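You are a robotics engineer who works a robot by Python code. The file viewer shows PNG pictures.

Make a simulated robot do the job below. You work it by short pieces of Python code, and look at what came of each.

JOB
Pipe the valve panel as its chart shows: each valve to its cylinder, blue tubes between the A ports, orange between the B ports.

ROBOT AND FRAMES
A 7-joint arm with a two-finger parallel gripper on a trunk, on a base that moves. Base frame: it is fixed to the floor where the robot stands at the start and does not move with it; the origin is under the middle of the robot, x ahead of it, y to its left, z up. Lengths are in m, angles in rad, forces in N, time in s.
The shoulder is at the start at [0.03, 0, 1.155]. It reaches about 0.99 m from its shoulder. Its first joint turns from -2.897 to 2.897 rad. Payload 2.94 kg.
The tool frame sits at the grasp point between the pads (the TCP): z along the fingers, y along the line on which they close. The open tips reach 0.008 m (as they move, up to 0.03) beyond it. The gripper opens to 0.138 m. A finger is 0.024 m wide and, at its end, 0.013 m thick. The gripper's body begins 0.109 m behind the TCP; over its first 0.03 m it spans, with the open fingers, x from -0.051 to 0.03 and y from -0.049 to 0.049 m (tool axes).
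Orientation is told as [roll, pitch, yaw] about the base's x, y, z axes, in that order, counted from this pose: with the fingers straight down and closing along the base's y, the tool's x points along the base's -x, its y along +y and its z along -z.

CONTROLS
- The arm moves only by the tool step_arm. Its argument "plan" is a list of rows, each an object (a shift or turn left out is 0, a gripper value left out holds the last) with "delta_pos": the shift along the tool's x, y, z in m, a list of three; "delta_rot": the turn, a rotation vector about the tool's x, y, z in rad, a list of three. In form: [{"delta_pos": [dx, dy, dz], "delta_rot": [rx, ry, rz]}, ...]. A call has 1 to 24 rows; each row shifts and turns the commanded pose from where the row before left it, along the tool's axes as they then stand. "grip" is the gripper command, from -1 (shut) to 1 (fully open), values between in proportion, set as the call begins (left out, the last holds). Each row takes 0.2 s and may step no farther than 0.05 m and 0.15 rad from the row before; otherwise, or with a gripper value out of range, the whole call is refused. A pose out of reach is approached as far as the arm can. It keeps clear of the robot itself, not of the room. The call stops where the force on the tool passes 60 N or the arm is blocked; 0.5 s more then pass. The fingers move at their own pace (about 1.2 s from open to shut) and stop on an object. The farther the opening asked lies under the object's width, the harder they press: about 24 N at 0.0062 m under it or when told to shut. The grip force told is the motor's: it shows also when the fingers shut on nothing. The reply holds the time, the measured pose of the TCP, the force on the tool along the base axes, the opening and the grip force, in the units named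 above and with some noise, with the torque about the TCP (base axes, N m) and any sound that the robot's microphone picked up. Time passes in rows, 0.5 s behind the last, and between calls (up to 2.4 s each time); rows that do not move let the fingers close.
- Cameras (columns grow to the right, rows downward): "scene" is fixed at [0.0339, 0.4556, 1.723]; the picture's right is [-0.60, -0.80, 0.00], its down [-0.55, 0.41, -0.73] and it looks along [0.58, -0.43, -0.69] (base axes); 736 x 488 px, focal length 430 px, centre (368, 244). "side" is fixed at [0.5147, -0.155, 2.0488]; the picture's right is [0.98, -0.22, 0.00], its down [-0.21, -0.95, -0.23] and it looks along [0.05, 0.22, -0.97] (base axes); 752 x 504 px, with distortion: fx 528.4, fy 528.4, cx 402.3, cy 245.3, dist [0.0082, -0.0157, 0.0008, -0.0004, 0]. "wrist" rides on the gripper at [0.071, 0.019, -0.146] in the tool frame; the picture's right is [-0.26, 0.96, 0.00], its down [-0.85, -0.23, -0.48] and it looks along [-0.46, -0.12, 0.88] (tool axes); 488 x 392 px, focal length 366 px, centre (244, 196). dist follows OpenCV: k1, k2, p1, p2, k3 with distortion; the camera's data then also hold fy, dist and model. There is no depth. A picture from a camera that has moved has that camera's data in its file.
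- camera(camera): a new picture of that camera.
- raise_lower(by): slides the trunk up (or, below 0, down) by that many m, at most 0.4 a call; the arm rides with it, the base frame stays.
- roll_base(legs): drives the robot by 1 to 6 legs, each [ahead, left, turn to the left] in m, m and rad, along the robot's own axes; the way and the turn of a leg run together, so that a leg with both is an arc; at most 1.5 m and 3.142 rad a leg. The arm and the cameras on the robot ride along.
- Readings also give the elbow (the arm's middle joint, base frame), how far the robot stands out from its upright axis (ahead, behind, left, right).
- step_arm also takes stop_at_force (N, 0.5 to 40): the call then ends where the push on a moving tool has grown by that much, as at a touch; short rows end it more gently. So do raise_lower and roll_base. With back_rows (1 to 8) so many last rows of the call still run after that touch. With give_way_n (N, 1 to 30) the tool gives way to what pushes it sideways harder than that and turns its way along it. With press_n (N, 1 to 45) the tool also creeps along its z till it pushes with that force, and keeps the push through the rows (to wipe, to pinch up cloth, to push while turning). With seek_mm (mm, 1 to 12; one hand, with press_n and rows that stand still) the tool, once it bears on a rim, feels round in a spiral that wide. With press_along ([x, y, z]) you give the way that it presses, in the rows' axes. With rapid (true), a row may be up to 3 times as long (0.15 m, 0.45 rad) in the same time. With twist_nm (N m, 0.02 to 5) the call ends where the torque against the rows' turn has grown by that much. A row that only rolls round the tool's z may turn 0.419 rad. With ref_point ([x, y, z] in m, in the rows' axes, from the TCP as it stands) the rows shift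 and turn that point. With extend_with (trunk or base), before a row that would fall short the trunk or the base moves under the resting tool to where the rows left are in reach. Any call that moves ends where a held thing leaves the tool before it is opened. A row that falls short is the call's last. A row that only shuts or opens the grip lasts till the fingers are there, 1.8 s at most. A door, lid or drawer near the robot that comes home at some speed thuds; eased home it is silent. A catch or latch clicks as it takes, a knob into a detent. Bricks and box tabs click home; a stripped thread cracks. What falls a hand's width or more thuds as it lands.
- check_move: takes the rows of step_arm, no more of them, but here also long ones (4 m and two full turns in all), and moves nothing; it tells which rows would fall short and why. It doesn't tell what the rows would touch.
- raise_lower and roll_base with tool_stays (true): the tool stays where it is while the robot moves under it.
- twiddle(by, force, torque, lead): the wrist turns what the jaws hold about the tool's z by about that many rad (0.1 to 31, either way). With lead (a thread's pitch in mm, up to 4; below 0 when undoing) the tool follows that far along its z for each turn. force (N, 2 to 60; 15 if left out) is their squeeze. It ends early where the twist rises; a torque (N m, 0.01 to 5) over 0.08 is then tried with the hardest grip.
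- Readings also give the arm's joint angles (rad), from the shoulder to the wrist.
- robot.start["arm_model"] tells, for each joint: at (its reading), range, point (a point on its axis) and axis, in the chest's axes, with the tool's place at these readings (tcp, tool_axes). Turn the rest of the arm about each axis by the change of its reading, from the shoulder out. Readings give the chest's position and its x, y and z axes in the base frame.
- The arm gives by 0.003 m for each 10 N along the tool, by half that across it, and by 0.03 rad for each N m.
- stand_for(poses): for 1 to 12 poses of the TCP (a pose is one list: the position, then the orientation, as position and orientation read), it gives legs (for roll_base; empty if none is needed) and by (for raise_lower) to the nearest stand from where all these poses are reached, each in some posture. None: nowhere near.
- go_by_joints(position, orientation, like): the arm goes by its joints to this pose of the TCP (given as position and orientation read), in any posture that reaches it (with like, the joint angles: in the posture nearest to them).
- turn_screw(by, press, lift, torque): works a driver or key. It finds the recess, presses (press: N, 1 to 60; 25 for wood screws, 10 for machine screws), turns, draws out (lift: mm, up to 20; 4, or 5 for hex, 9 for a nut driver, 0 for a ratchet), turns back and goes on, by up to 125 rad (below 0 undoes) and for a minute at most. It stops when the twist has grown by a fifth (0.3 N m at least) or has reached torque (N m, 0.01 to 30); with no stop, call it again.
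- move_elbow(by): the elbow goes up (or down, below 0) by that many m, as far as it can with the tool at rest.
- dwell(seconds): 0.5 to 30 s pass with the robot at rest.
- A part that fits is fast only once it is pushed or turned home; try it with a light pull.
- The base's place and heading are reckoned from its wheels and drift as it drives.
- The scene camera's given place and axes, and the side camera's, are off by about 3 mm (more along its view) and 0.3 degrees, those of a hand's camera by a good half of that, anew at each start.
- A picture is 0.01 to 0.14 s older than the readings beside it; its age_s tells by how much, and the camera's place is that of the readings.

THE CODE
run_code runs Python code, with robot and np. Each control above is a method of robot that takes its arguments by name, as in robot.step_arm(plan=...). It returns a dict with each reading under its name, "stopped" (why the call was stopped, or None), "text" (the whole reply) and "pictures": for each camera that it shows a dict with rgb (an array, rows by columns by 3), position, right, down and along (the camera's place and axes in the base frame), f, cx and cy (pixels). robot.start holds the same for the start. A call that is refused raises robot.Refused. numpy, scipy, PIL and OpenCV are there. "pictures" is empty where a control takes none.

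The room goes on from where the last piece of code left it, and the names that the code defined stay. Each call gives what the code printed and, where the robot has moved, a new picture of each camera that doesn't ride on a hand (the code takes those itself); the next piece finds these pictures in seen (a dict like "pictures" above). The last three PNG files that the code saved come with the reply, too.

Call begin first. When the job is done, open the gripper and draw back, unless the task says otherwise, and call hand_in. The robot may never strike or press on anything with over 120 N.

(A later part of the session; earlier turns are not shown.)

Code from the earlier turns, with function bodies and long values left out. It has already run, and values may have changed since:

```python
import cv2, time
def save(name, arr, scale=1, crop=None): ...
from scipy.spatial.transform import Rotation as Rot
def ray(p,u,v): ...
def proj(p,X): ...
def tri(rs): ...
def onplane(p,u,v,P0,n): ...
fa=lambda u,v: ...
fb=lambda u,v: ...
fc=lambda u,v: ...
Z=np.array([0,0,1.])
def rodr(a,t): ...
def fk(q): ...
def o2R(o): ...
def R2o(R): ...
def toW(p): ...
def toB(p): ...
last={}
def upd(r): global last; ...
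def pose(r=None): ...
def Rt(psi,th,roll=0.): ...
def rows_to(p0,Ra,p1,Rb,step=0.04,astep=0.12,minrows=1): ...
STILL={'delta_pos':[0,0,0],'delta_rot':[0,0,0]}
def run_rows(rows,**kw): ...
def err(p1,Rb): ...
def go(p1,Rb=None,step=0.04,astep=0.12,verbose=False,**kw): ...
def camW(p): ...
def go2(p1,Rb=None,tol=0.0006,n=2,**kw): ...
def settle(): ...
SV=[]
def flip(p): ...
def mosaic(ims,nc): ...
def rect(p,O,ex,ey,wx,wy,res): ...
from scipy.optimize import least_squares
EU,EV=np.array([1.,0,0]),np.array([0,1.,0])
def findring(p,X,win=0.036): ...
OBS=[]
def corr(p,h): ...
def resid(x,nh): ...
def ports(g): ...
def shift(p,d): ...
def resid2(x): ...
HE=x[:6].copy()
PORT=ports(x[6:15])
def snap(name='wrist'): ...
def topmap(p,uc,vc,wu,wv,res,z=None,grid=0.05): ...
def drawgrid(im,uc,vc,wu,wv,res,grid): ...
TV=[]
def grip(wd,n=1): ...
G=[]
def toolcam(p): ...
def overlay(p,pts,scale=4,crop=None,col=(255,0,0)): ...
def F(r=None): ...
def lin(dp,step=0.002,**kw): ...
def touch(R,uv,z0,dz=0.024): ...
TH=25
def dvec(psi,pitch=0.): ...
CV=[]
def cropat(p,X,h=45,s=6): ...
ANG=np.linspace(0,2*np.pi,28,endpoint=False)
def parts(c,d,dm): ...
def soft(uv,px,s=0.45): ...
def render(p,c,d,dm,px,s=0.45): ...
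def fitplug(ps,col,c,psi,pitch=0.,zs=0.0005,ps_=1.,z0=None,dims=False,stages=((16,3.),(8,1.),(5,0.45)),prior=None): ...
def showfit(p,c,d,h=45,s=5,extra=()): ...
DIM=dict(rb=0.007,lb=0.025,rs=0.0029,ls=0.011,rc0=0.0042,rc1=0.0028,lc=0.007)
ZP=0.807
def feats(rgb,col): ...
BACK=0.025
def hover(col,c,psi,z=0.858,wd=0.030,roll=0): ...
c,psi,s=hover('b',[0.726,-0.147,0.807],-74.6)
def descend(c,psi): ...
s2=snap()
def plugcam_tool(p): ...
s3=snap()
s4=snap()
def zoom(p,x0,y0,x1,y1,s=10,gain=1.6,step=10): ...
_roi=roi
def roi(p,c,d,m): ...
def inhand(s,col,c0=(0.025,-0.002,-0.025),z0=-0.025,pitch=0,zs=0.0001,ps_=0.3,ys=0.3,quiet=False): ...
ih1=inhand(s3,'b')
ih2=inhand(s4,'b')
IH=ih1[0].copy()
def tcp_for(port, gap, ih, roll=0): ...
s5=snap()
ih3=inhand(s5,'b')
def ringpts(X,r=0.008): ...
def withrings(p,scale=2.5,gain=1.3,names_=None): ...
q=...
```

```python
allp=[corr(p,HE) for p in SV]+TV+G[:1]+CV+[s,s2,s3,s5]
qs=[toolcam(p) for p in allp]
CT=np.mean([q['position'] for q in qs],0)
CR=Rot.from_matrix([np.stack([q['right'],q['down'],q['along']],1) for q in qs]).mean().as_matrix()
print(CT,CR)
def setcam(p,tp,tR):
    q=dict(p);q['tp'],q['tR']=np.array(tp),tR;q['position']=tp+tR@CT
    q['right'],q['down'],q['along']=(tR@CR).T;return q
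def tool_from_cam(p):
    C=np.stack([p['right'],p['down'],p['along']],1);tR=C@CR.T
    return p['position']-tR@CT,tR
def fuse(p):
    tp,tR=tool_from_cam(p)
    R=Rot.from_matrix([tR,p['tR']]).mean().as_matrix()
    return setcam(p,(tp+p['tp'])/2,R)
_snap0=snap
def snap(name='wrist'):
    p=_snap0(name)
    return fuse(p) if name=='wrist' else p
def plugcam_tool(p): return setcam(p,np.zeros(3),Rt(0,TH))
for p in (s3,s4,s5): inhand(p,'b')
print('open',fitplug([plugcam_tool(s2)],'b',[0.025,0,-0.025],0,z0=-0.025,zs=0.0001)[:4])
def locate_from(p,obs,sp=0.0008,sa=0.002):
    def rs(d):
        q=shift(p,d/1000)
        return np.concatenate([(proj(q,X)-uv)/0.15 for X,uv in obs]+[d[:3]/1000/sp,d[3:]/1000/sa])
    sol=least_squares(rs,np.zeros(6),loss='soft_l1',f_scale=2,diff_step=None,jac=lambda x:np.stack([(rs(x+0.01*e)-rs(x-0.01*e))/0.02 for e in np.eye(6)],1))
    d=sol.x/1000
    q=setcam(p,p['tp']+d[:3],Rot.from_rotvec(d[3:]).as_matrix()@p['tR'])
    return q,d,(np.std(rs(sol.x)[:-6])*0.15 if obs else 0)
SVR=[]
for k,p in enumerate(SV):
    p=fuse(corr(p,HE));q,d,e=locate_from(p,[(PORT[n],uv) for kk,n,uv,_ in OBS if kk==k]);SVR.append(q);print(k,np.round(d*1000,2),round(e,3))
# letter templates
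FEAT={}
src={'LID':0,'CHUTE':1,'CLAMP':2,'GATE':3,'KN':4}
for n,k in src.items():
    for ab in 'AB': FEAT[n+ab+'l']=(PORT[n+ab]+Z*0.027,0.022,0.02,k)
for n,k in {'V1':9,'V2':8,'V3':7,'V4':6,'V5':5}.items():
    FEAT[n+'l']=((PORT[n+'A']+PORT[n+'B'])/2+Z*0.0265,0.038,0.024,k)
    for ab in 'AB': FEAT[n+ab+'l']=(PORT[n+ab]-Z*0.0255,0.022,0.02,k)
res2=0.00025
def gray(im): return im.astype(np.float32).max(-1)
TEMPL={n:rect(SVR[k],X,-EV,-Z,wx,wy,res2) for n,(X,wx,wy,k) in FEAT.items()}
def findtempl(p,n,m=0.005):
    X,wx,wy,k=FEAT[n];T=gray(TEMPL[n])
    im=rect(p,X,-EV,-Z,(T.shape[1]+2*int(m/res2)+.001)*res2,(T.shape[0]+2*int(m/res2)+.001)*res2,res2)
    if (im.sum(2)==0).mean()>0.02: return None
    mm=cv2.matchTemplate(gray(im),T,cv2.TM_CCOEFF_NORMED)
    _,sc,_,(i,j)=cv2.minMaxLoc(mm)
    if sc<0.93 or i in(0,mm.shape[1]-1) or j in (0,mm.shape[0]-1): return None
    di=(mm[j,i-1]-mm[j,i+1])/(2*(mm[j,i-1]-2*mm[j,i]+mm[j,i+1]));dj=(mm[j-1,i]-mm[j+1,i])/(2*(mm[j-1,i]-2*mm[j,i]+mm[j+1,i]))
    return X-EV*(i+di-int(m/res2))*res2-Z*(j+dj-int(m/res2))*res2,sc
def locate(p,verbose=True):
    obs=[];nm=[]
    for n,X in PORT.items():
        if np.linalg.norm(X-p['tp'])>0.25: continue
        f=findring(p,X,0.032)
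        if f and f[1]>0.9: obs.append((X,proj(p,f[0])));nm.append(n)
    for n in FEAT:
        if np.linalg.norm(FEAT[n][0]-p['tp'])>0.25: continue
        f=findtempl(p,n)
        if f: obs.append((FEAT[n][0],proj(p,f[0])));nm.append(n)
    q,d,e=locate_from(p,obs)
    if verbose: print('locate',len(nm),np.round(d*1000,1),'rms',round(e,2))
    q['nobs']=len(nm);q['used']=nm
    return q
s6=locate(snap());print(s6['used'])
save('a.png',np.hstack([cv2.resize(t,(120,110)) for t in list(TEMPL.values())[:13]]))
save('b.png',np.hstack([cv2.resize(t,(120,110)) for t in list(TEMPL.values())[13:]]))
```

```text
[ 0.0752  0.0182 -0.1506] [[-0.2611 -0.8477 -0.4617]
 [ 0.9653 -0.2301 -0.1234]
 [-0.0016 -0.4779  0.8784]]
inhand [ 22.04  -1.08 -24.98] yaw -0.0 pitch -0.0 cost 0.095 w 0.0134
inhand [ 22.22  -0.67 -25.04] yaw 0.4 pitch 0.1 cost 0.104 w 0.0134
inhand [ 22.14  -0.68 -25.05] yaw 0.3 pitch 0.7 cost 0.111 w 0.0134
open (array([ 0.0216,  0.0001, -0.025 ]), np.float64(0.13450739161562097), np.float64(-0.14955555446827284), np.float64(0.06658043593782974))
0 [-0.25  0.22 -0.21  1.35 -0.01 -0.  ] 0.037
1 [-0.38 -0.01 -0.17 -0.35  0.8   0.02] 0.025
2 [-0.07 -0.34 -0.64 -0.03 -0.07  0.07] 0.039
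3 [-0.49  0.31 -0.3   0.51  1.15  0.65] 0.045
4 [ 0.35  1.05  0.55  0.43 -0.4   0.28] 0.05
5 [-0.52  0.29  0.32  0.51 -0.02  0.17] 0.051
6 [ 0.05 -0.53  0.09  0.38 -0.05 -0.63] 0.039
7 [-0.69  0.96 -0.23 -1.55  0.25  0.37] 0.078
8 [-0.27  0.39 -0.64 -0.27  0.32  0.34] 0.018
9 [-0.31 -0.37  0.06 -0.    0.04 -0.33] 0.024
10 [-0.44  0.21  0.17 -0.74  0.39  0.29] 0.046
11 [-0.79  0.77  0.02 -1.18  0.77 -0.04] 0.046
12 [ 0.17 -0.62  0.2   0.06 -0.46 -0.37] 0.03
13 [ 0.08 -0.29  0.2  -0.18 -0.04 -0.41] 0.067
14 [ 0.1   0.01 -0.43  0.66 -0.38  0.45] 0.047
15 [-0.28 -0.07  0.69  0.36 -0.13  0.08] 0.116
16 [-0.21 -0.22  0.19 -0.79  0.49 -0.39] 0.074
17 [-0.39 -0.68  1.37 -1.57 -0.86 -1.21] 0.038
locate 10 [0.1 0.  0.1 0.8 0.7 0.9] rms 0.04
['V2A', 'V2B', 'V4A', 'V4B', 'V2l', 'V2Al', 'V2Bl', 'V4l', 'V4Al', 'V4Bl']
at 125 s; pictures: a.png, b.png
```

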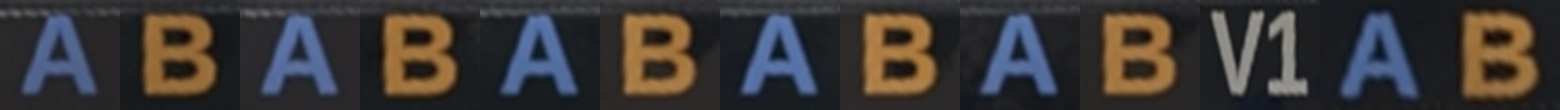

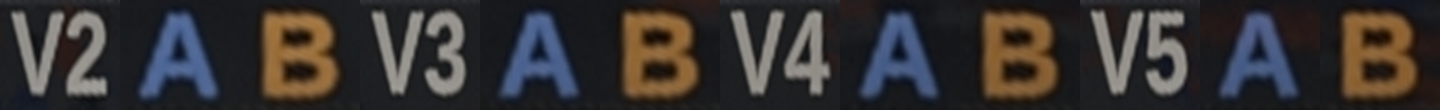

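```python
def tipof(s,ih,pitch=0):
    Rg=s['tR']@Rt(0,TH).T
    return s['tp']+Rg@(ih+dvec(0,pitch)*DIM['ls']),Rg@dvec(0,pitch)
def rel(dp,drot=(0,0,0),step=0.005,still=1,**kw):
    p,R=pose();dp=np.array(dp,float)
    rows=rows_to(np.zeros(3),R,dp,Rot.from_rotvec(drot).as_matrix()@R,step,0.03)
    return upd(robot.step_arm(plan=rows+[STILL]*still,**kw))
def align(port,ih,gap,n=3,pitch=0,tol=0.00035):
    for i in range(n+1):
        s=locate(snap(),verbose=False);tip,d=tipof(s,ih,pitch)
        e=PORT[port]-EU*gap-tip;a=np.cross(d,EU)
        print(' align',s['nobs'],np.round(e*1000,2),np.round(np.degrees(a),2))
        if (np.hypot(e[1],e[2])<tol and abs(e[0])<0.002 and np.linalg.norm(a)<0.012) or i==n: break
        if np.linalg.norm(a)<0.006: a=np.zeros(3)
        rel(e-np.cross(a,tip-s['tp']),a)
    return s
def depth(port,ih,pitch=0,tag=''):
    s=locate(snap(),verbose=False);tip,d=tipof(s,ih,pitch)
    print(' ',tag,'tip-port mm',np.round((tip-PORT[port])*1000,2),'F',np.round(F(),1),'T',last['ft_torque'],'w',last['grip_width'],'n',s['nobs'])
    return s,tip-PORT[port]
IH=np.array([0.0221,-0.0006,-0.025])
align('V3A',IH,0.005)
r=lin([0.012,0,0],0.0006,stop_at_force=4);print(r['text'])
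settle();s7,e=depth('V3A',IH)
save('a.png',inhand(s7,'b')[3])
```

```text
align 10 [15.77 -1.13  1.13] [ 0.    0.42 -0.1 ]
 align 10 [ 0.37 -0.25  1.54] [ 0.   -0.1  -0.12]
 align 10 [-0.24  0.56 -0.86] [ 0.   -0.02 -0.11]
 align 10 [-0.48 -0.94  0.37] [ 0.   -0.03 -0.12]
time: 131.8
position: [0.7961, 0.094, 0.8802]
orientation: [-0.009, -0.433, 0.307]
ft_force: [1.2, 1.1, -0.7]
ft_torque: [0.05, -0.01, 0.0]
grip_width: 0.0134
grasp_force: 24.1
joint angles: [-0.351, 0.485, -0.431, 1.614, 0.309, 0.663, -0.204]
elbow: [0.3678, 0.0039, 1.2606]
joints allow a turn about the tool's z of: [3.665, -3.665]
trunk travel left (down, up): [-0.175, 0.279]
robot x, y, heading: [0.1723, -0.1123, 0.301]
stands out: [0.679, 0.283, 0.283, 0.283]
chest position: [0.1738, -0.1126, 0.9542]
chest axes: [[0.9559, 0.2938, -0.0001], [-0.2938, 0.9559, 0.0], [0.0001, 0.0001, 1.0]]
stopped in row 20: the force on the tool changed by as much as was asked; the commanded pose now lies on the row's line, as far along as the tool got
   tip-port mm [ 4.29  0.07 -0.91] F [ 0.7  0.  -0.1] T [0.04, -0.03, 0.01] w 0.0134 n 11
inhand [ 22.5   -0.62 -24.99] yaw 0.4 pitch 1.1 cost 0.17 w 0.0134
at 132 s; pictures: scene, side, a.png
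```

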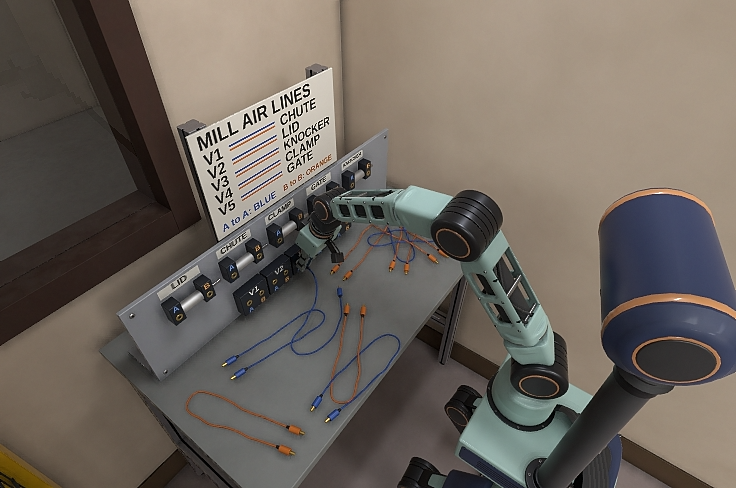

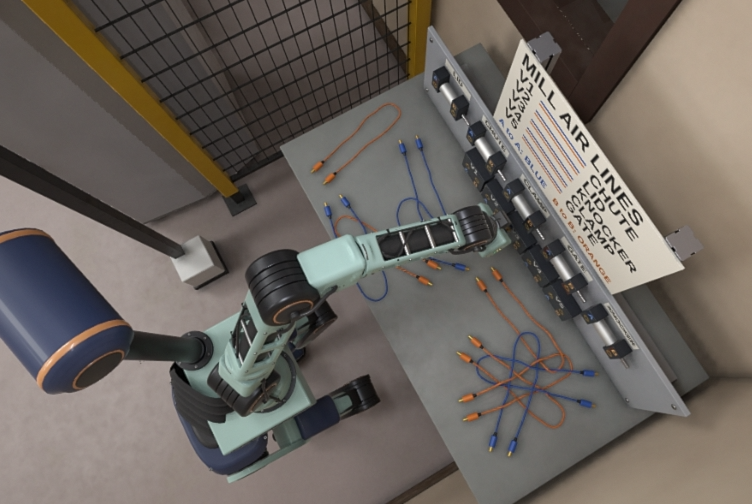

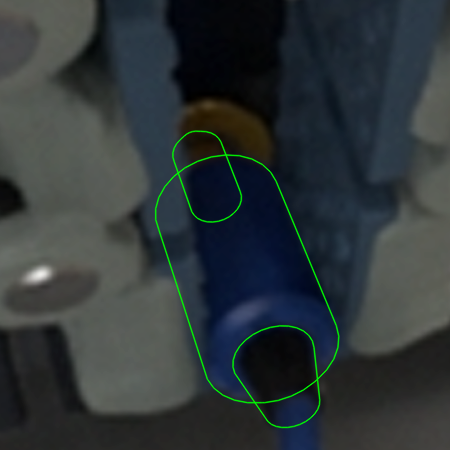

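```python
def extra(r):
    std=('time','position','orientation','ft_','mean force','grip_width','grasp_force','joint','elbow','trunk travel','robot x','stands out','chest')
    return ' | '.join(l for l in r['text'].split('\n') if not l.startswith(std))
def press(n,rows=8,**kw):
    p,R=pose()
    r=upd(robot.step_arm(plan=[STILL]*rows,press_n=n,press_along=[float(x) for x in R.T@EU],**kw))
    print('  press',n,extra(r));return r
press(10);depth('V3A',IH)
press(16);s8,e=depth('V3A',IH)
save('a.png',inhand(s8,'b')[3])
```

```text
press 10 
   tip-port mm [ 7.04  0.08 -0.92] F [-7.2  1.   1.6] T [-0.01, 0.2, 0.0] w 0.0134 n 11
  press 16 heard: snap
   tip-port mm [11.73  0.1  -0.97] F [-11.7   1.1   2. ] T [-0.07, 0.37, -0.08] w 0.0134 n 11
inhand [ 21.63  -0.65 -25.02] yaw 0.3 pitch 0.3 cost 0.109 w 0.0134
at 136 s; pictures: scene, side, a.png
```

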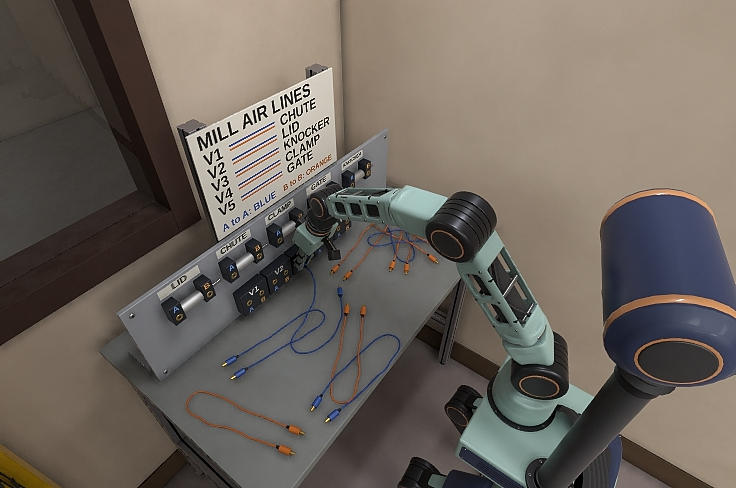

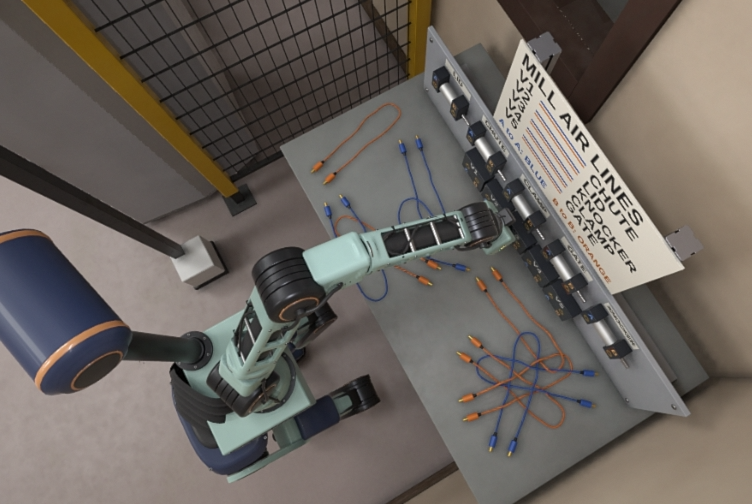

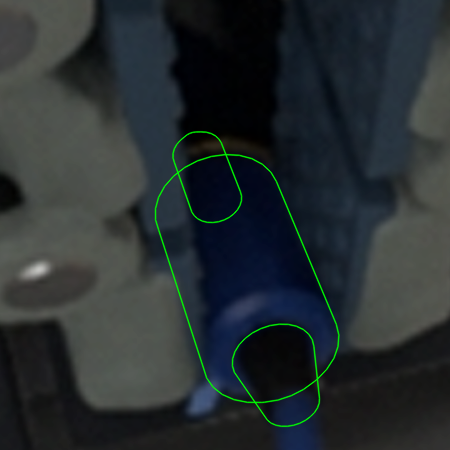

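```python
def pulltest(port,ih,pitch=0,target=4.0):
    for i in range(8):
        f=F()[0]
        if f>target-1.0: break
        dx=np.clip((target-f)*0.00016,0.0004,0.002)
        rel([-dx,0,0],still=3)
        print('   pull',round(dx*1000,2),np.round(F(),1),extra(last))
    return depth(port,ih,pitch,'pulled')
s9,e=pulltest('V3A',IH)
```

```text
pull 2.0 [-10.4   0.6   1.7] 
   pull 2.0 [-7.6  0.1  1.1] 
   pull 1.85 [-3.7  0.7  0.7] 
   pull 1.23 [-0.3  0.5 -0. ] 
   pull 0.68 [ 2.   0.7 -0.1] 
   pull 0.4 [2.4 1.  0.2] 
   pull 0.4 [2.4 0.9 0.1] 
   pull 0.4 [ 3.9  0.4 -0. ] 
  pulled tip-port mm [11.69  0.16 -0.81] F [ 3.9  0.4 -0. ] T [0.03, -0.05, -0.01] w 0.0134 n 11
at 143 s; pictures: scene, side
```

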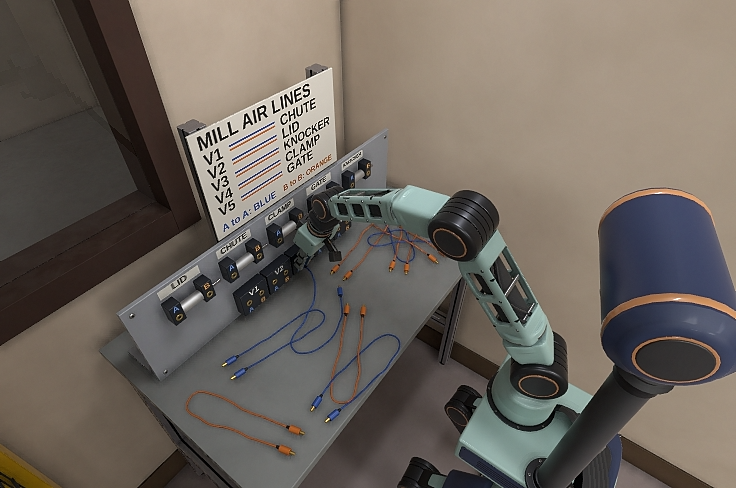

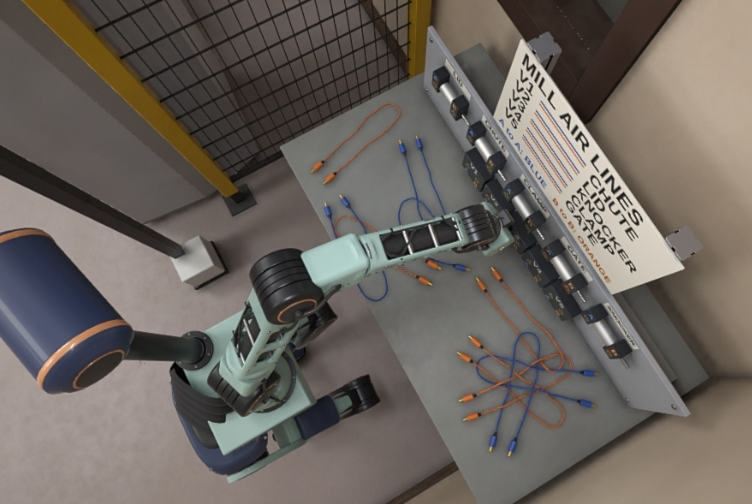

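```python
def release(back=0.06,wd=0.026):
    f=F();rel([np.clip(f[0]*0.0003,0,0.002),0,0])
    grip(wd,1)
    p,R=pose()
    rel(-R[:,2]*0.02,step=0.005,still=0)
    go(p-R[:,2]*back,R,step=0.015)
    print('  released',np.round(F(),1),extra(last))
release()
go([0.74,-0.11,0.90],Rt(-25,TH));grip(0.08);settle()
s=locate(snap())
c,psi,pit,cost,_=fitplug([s],'b',PORT['V3A'],0,prior=lambda x:[(x[2]-855.2)/0.05,(x[1]+147.8)/0.05,x[3]/1,x[4]/1],stages=((8,1.),(5,0.45)));print(c-PORT['V3A'],psi,pit,cost)
save('a.png',withrings(s,2));save('b.png',showfit(s,c,dvec(psi,pit)))
```

```text
released [-0.5 -0.3  0.4] 
go err mm [-3.5 -1.6  0.1] deg [ 0.49 -0.18  0.22] q [-0.728, 0.443, -0.675, 1.682, 0.042, 0.738, 0.562]
locate 9 [ 0.3 -1.3  0.1 -1.2 -0.4 -0.4] rms 0.06
[-0.0006 -0.      0.    ] -0.01125438479372282 -0.13619711219743902 0.16357449771005403
at 149 s; pictures: scene, side, a.png, b.png
```

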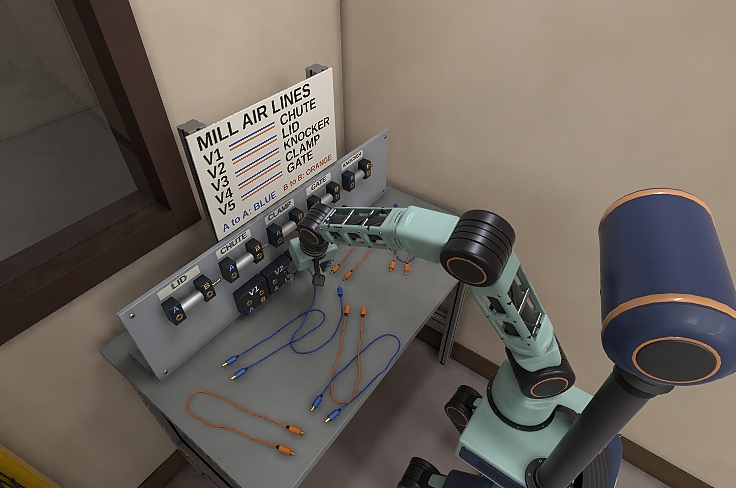

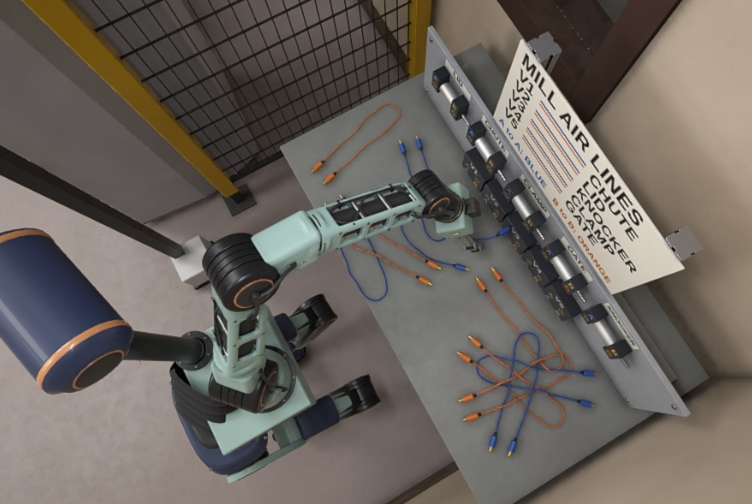

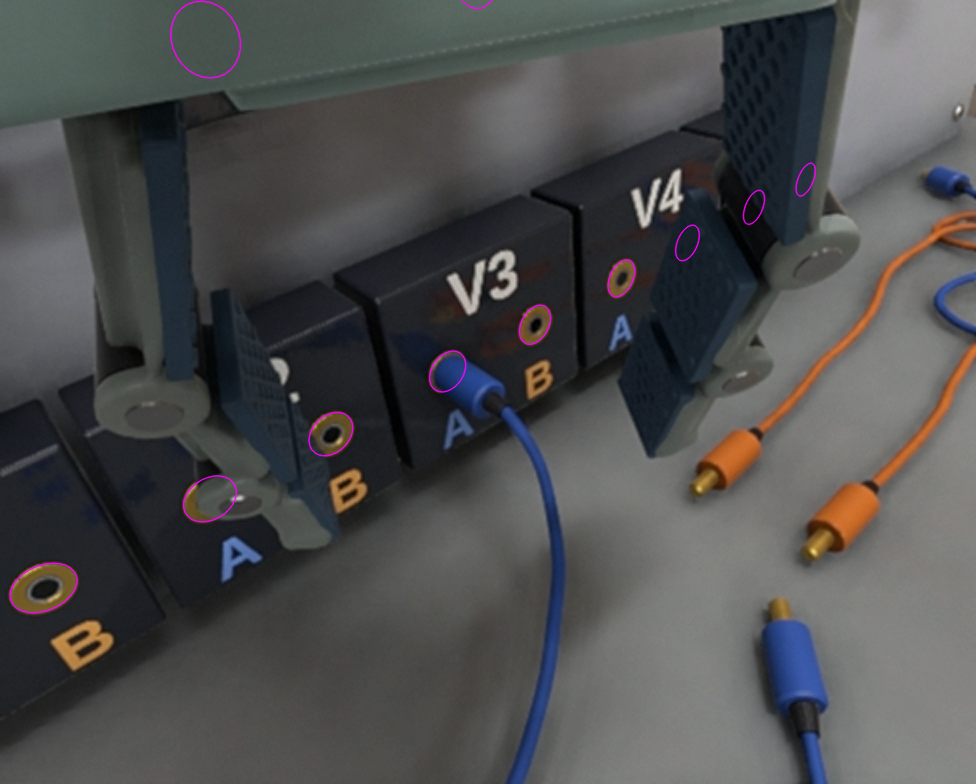

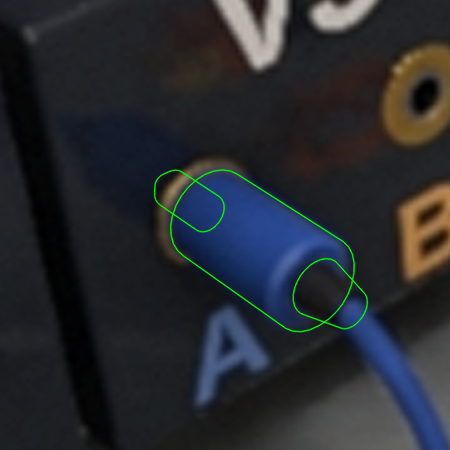

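```python
ZH=-0.0244
def hover(col,c,psi,z=0.862,wd=0.030):
    c=np.array([c[0],c[1],ZP]);d=dvec(psi)
    p=c-d*BACK;p[2]=z
    if abs(last['grip_width']-wd)>0.002: grip(wd)
    go(p,Rt(psi,TH),astep=0.1,step=0.02);settle();s=snap()
    c2,psi2,pit,cost,_=fitplug([s],col,c,psi,ps_=3)
    print('plug',c2,round(psi2,1),round(pit,1),'cost',round(cost,3),'q',last['joint angles'])
    return c2,psi2,cost,s
def pick(col,c,psi,wd=0.030,lift=0.05):
    c2,psi2,cost,s=hover(col,c,psi,wd=wd)
    ims=[showfit(s,c2,dvec(psi2),40,4)]
    if cost>0.25 or np.linalg.norm(c2[:2]-np.array(c[:2]))>0.02 or abs(psi2-psi)>25:
        print('BAD FIT');save('a.png',ims[0]);save('b.png',flip(s),2);return None
    p=c2-dvec(psi2)*BACK;p[2]=0.842
    go(p,Rt(psi2,TH),step=0.008)
    for i in range(3):
        s=snap();c2,psi2,pit,cost,_=fitplug([s],col,c2,psi2,ps_=3,stages=((8,1.),(5,0.45)))
        p=c2-dvec(psi2)*BACK;p[2]=0.838
        e=p-s['tp'];a=Rot.from_matrix(Rt(psi2,TH)@s['tR'].T).as_rotvec()
        print(' low',np.round(e*1000,1),np.round(np.degrees(a),1),'pitch',round(pit,1),'cost',round(cost,3))
        rel(e,a)
        if np.linalg.norm(e[:2])<0.002 and np.linalg.norm(a)<0.03:break
    r=lin([0,0,-0.011],0.001,stop_at_force=2.5)
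    s=snap();zt=s['tp'][2]
    o=fitplug([plugcam_tool(s)],col,[0.025,0,ZH],0,z0=ZH,zs=0.0001,ps_=3,stages=((8,1.),(5,0.45)))
    print(' down',bool(r['stopped']),'z',round(zt,4),'open fit',np.round(o[0]*1000,1),round(o[1],1),round(o[2],1),round(o[3],3))
    ims.append(showfit(plugcam_tool(s),o[0],dvec(o[1],o[2]),40,4))
    if zt>0.8345 or not r['stopped']:
        print('NOT AT TABLE');save('a.png',np.hstack(ims));save('b.png',flip(s),2);return None
    grip(0.0,2)
    rel([0,0,lift],step=0.01)
    s=snap();ih=inhand(s,col,c0=[o[0][0],-0.0005,ZH],z0=ZH)
    ims.append(cv2.resize(ih[3],(320,320)));save('a.png',np.hstack(ims))
    if not 0.012<last['grip_width']<0.0145: print('BAD WIDTH');return None
    return np.array([ih[0][0],-0.0006,ZH])
def insert(port,col,ih,pitch=0):
    go(tcp_for(port,0.03,ih),Rt(0,TH),astep=0.08,step=0.02)
    go(tcp_for(port,0.012,ih),Rt(0,TH),step=0.006);settle()
    s=snap();f=inhand(s,col,c0=ih,z0=ih[2])
    if np.linalg.norm(f[0]-ih)>0.002 or abs(f[2])>3:
        print('PLUG SHIFTED');save('b.png',f[3]);save('c.png',withrings(s,2));return False
    s=align(port,ih,0.004,n=2,pitch=pitch,tol=0.0007)
    if s['nobs']<2: print('FEW FEATURES')
    r=lin([0.014,0,0],0.0007,stop_at_force=4)
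    s,e=depth(port,ih,pitch,'touch')
    if e[0]<0.0022:
        print('NOT IN');save('b.png',inhand(s,col,c0=ih,z0=ih[2])[3]);save('c.png',withrings(s,2));return False
    r=press(16,10);snapd='snap' in r['text']
    s,e=depth(port,ih,pitch,'pressed')
    f=inhand(s,col,c0=ih,z0=ih[2]);save('b.png',f[3])
    if not snapd or e[0]<0.0095:
        print('NO SNAP');return False
    for i in range(7):
        f=F()[0]
        if f>3: break
        rel([-np.clip((4.5-f)*0.0004,0.0008,0.005),0,0],step=0.002,still=3)
    s,e2=depth(port,ih,pitch,'pulled')
    if e[0]-e2[0]>0.001 or F()[0]<2.5:
        print('PULL TEST FAILED');return False
    release()
    return True
grip(0.03)
go([0.66,-0.11,0.90],Rt(-45,TH))
ih=pick('o',[0.6345,-0.135],-58)
```

```text
plug [ 0.6345 -0.1352  0.8074] -59.0 1.9 cost 0.068 q [-1.168, 0.41, -0.984, 1.967, -0.103, 0.801, 1.321]
 low [-0.4  1.1 -5.1] [-0.  -0.1  0.2] pitch 1.9 cost 0.071
 down True z 0.832 open fit [ 23.7   1.  -24.4] 0.1 1.5 0.07
inhand [ 23.67  -0.82 -24.41] yaw 0.0 pitch 0.7 cost 0.103 w 0.0133
at 159 s; pictures: scene, side, a.png
```

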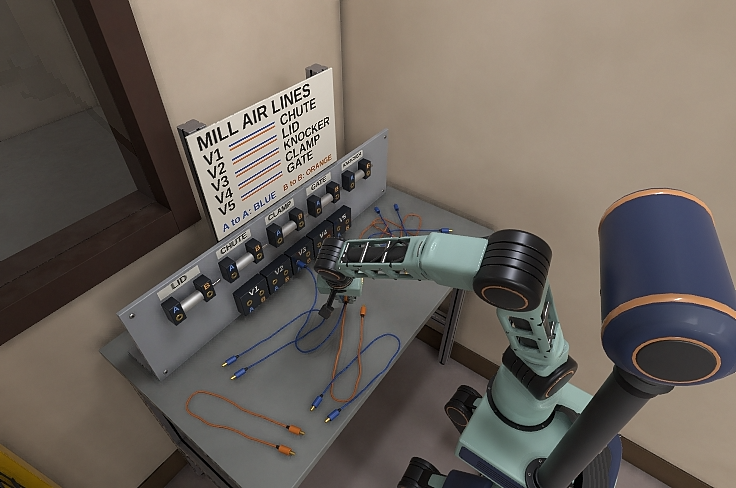

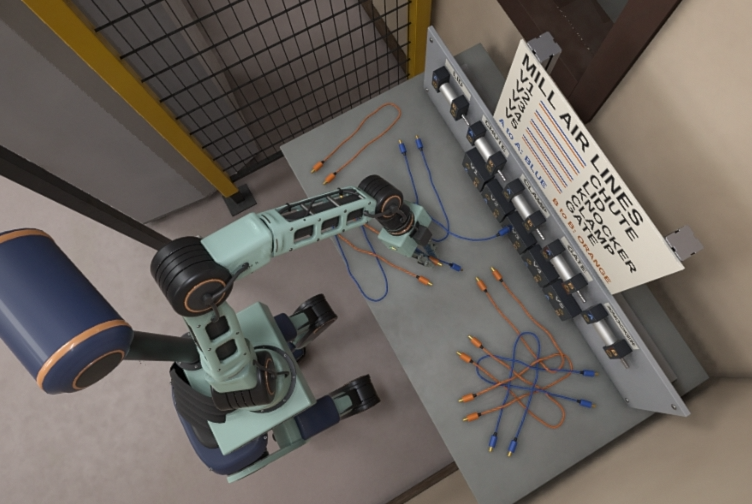

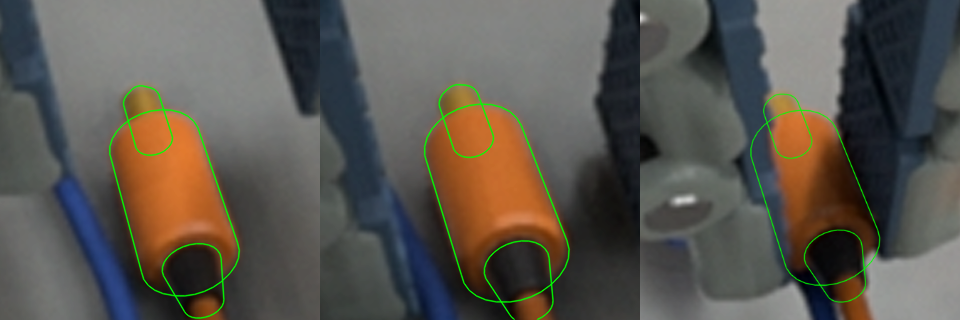

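```python
s=snap();save('a.png',flip(s),2)
```

```text
at 159 s; pictures: a.png
```

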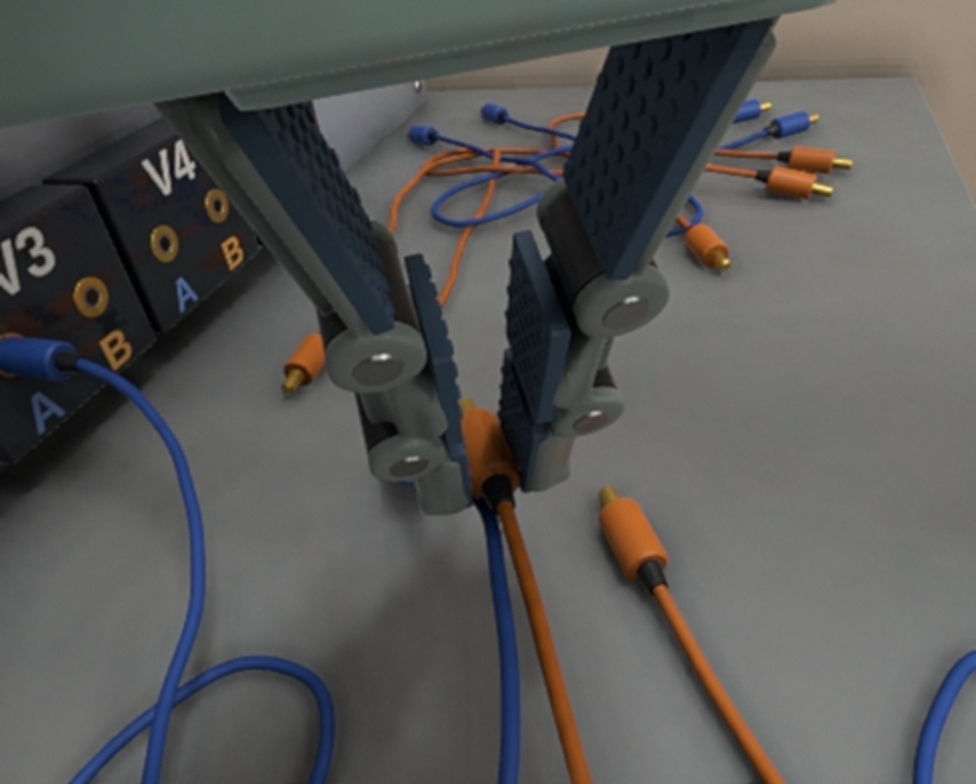

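```python
rel([0,0,0.03],step=0.01);s2=snap()
save('a.png',np.hstack([flip(s),flip(s2)]),1.4)
```

```text
at 160 s; pictures: scene, side, a.png
```

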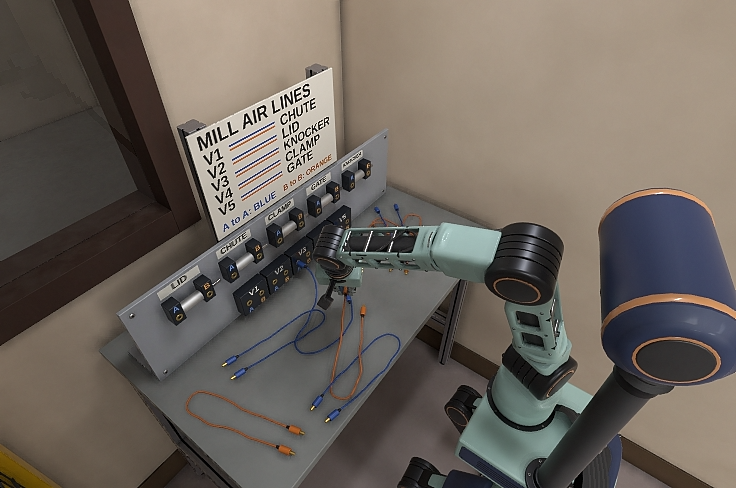

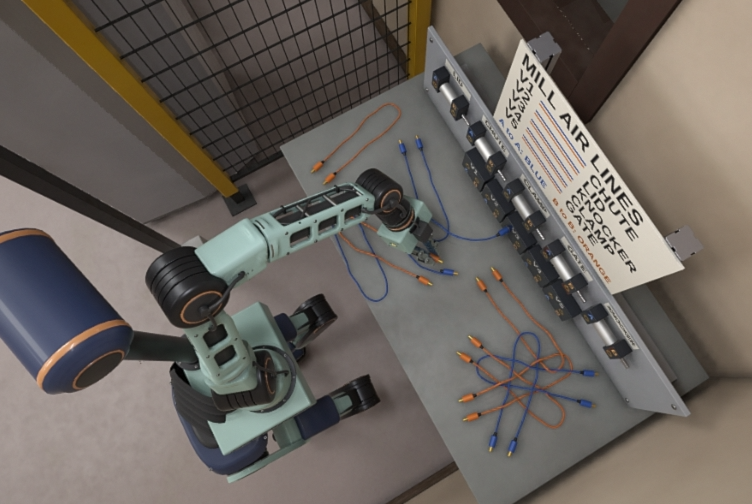

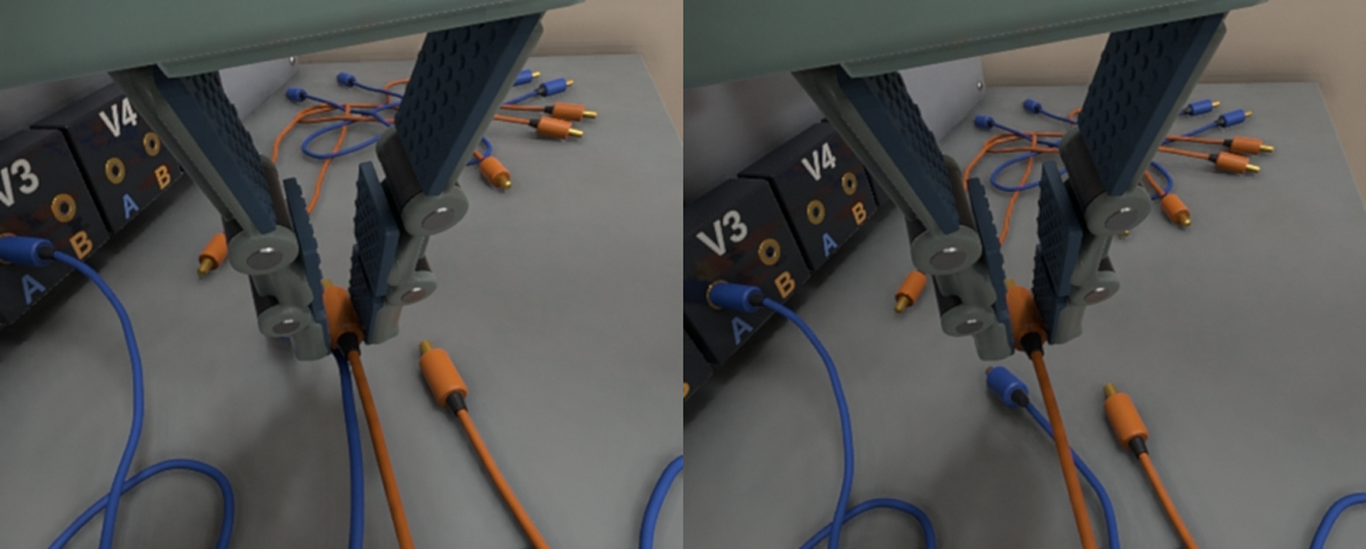

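```python
FM=np.ones((980,1220),np.uint8)*255
for poly in ([(0,150),(105,150),(105,190),(20,335),(130,470),(150,480),(240,560),(243,690),(170,700),(100,660),(0,665)],
 [(1070,0),(1220,0),(1220,230),(1170,325),(1178,370),(1100,410),(1010,495),(975,500),(918,400),(980,292),(1000,265),(1090,95),(1125,100)],
 [(0,0),(1050,0),(1045,10),(300,140),(285,118),(0,165)]):
    cv2.fillPoly(FM,[np.array(poly,np.int32)],0)
FM=cv2.erode(cv2.resize(FM,(488,392),interpolation=cv2.INTER_NEAREST)[::-1,::-1].copy(),np.ones((7,7),np.uint8))
def stitch(ps,uc,vc,wu,wv,res=0.0007,z=0.805):
    best=None
    for p in ps:
        im=rect(p,[uc,vc,z],-EV,-EU,wv,wu,res)
        m=dict(p);m['rgb']=FM;ok=rect(m,[uc,vc,z],-EV,-EU,wv,wu,res)>250
        H,W_=ok.shape;vv=vc+wv/2-(np.arange(W_)+.5)*res;uu=uc+wu/2-(np.arange(H)+.5)*res
        sc=np.where(ok,-np.hypot((vv-p['position'][1])[None,:],(uu-p['position'][0])[:,None]*0.5),-9)
        if best is None: best=sc;out=np.where(ok[...,None],im,0).astype(np.uint8)
        else:
            k=sc>best;out[k]=im[k];best=np.maximum(best,sc)
    out=np.clip(out*1.25,0,255).astype(np.uint8);drawgrid(out,uc,vc,wu,wv,res,0.05);return out
def survey(vs,u=0.55,z=1.03,res=0.0008,name='c.png'):
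    global MAPS
    p,R=pose()
    if p[2]<0.98 or p[0]>0.7: go([min(p[0],0.66),p[1],max(p[2],1.0)],R)
    MAPS=[]
    for i,v in enumerate(vs):
        go([u,v,z],Rt(0,-8),astep=0.1,**({'grip':1.0} if i==0 else {}))
        if i==0: grip(0.138)
        settle();MAPS.append(snap())
    v0=min(max(vs)+0.24,0.36);v1=max(min(vs)-0.24,-0.69)
    save(name,stitch(MAPS,0.645,(v0+v1)/2,0.43,v0-v1,res))
ok=insert('V2B','o',ih);print(ok)
if ok: survey([-0.12,0.02,0.15])
```

```text
inhand [ 23.63  -0.7  -24.43] yaw 0.1 pitch 1.0 cost 0.126 w 0.0131
 align 8 [ 9.61 -0.64  1.38] [ 0.  -0.   0.3]
 align 8 [-0.2  0.2  0.1] [ 0.   -0.07  0.31]
  touch tip-port mm [ 4.11 -0.07  0.41] F [1.6 0.3 0.1] T [0.02, -0.01, 0.02] w 0.0131 n 8
  press 16 heard: snap
  pressed tip-port mm [11.07 -0.02  0.1 ] F [-10.5   1.7   1.8] T [-0.05, 0.3, 0.06] w 0.0131 n 9
inhand [ 22.89  -0.45 -24.43] yaw 0.2 pitch 0.3 cost 0.148 w 0.0131
  pulled tip-port mm [11.09 -0.04  0.26] F [ 4.4  1.8 -2.1] T [0.05, -0.05, 0.05] w 0.0131 n 9
  released [-0.3  0.4  1.1] 
True
go err mm [-1.3 -0.4 -3.8] deg [ 0.    0.11 -0.  ] q [-0.6, 0.024, -0.459, 1.833, -0.059, 0.85, 0.171]
go err mm [ 2.4  1.6 -0.7] deg [ 0.11 -0.02  0.56] q [-0.73, 0.223, -0.403, 1.459, 0.131, 1.609, 0.33]
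go err mm [-3.3 -0.9  3.2] deg [ 0.34 -0.14  0.01] q [-0.826, 0.44, -0.307, 1.155, 0.197, 1.688, 0.546]
at 185 s; pictures: scene, side, b.png, c.png
```

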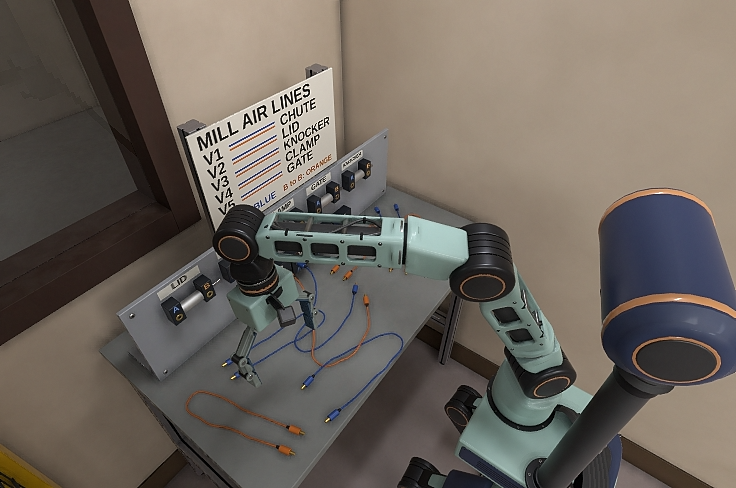

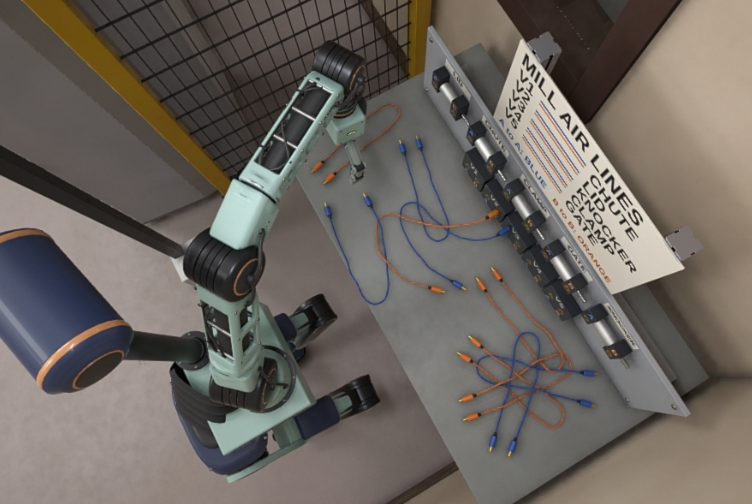

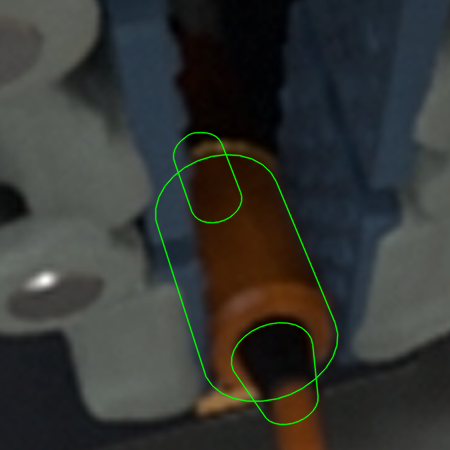

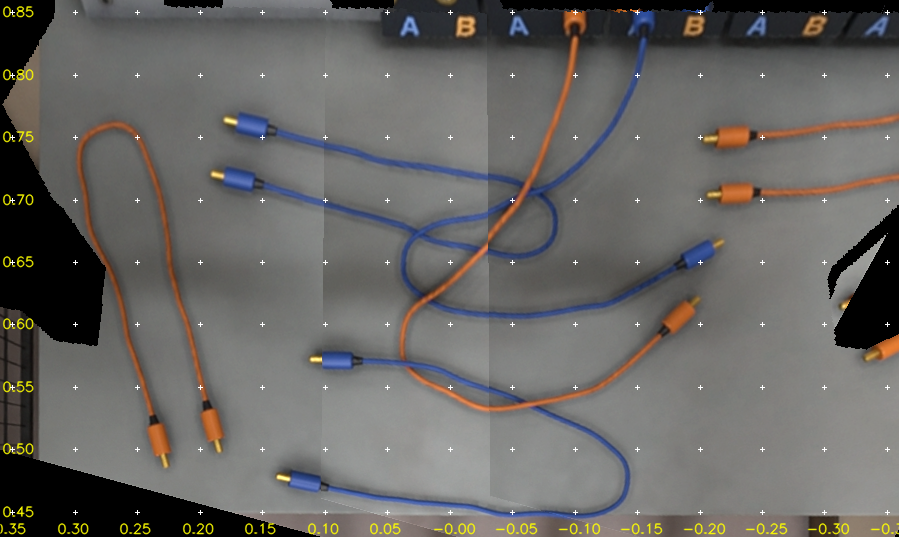

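```python
def mapfit(col,c,psi):
    c=np.array([c[0],c[1],ZP])
    best=None
    for p in MAPS:
        uv=proj(p,np.array([c+dvec(psi)*0.012,c,c-dvec(psi)*0.03]))
        if (uv<6).any() or (uv[:,0]>481).any() or (uv[:,1]>385).any(): continue
        if (FM[uv[:,1].astype(int),uv[:,0].astype(int)]<255).any(): continue
        d=np.linalg.norm(p['position']-c)
        if best is None or d<best[0]: best=(d,p)
    c2,psi2,pit,cost,_=fitplug([best[1]],col,c,psi,ps_=2,stages=((12,2.),(7,1.),(4,0.45)))
    print('mapfit',c2,round(psi2,1),round(pit,1),round(cost,3));return c2,psi2
def travel(c,psi,z=0.93,via=None,wd=0.03):
    # go above a plug; via = list of intermediate yaws
    p,R=pose();c=np.array([c[0],c[1],0.]);tgt=c-dvec(psi)*BACK+Z*z
    if abs(last['grip_width']-wd)>0.002: grip(wd)
    ys=(via or [])+[psi]
    for i,y in enumerate(ys):
        t=(i+1)/len(ys);go(p+(tgt-p)*t,Rt(y,TH if i==len(ys)-1 else 10),astep=0.1)
c,psi=mapfit('b',[0.572,0.102],88)
travel(c,psi,via=[45])
ih=pick('b',c,psi)
if ih is not None:
    go([0.62,0.06,0.92],Rt(45,TH),astep=0.08,step=0.02)
    go([0.70,0.035,0.90],Rt(0,TH),astep=0.08,step=0.02)
    ok=insert('V1A','b',ih);print(ok)
    if ok: survey([-0.12,0.02,0.15])
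```

```text
mapfit [0.5722 0.1018 0.807 ] 89.0 0.3 0.032
go err mm [ 0.2 -1.6 -2.6] deg [-0.38  0.22 -0.28] q [-0.768, 0.161, -0.211, 1.672, 0.084, 1.134, -0.258]
plug [0.5734 0.1028 0.8063] 88.9 -1.5 cost 0.061 q [-0.49, 0.265, -0.229, 1.96, 0.628, 0.894, -1.679]
 low [ 0.6  0.9 -3.1] [ 0.  -0.   0.2] pitch -0.8 cost 0.071
 down True z 0.8325 open fit [ 22.5  -0.5 -24.5] -0.7 -2.0 0.077
inhand [ 22.88  -0.55 -24.48] yaw 0.3 pitch -0.4 cost 0.111 w 0.0133
inhand [ 23.08  -0.72 -24.43] yaw 0.3 pitch 0.9 cost 0.142 w 0.0127
 align 4 [ 8.18 -0.36  0.32] [ 0.   -0.07  0.09]
 align 4 [-1.52  0.53  0.65] [ 0.   -0.13  0.08]
 align 4 [ 0.66  0.18 -0.7 ] [ 0.   -0.08  0.13]
  touch tip-port mm [3.29 0.14 1.06] F [-0.9 -0.  -0.1] T [0.01, 0.02, 0.0] w 0.0127 n 5
  press 16 heard: snap
  pressed tip-port mm [11.11  0.19  0.7 ] F [-10.5  -1.    3. ] T [-0.12, 0.26, -0.09] w 0.0127 n 5
inhand [ 21.87  -0.6  -24.44] yaw 0.2 pitch -0.2 cost 0.142 w 0.0127
  pulled tip-port mm [11.02  0.23  0.88] F [ 3.5  2.4 -0.4] T [0.11, -0.07, 0.09] w 0.0127 n 5
  released [ 0.5  0.6 -0.7] 
True
go err mm [ 0.  -2.8  3.2] deg [ 0.34 -0.08 -0.16] q [-0.881, 0.257, -0.592, 1.454, 0.175, 1.611, 0.284]
go err mm [-2.2  2.1 -1.8] deg [-0.06  0.15  0.29] q [-0.942, 0.449, -0.496, 1.169, 0.272, 1.695, 0.496]
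at 228 s; pictures: scene, side, a.png, b.png, c.png
```

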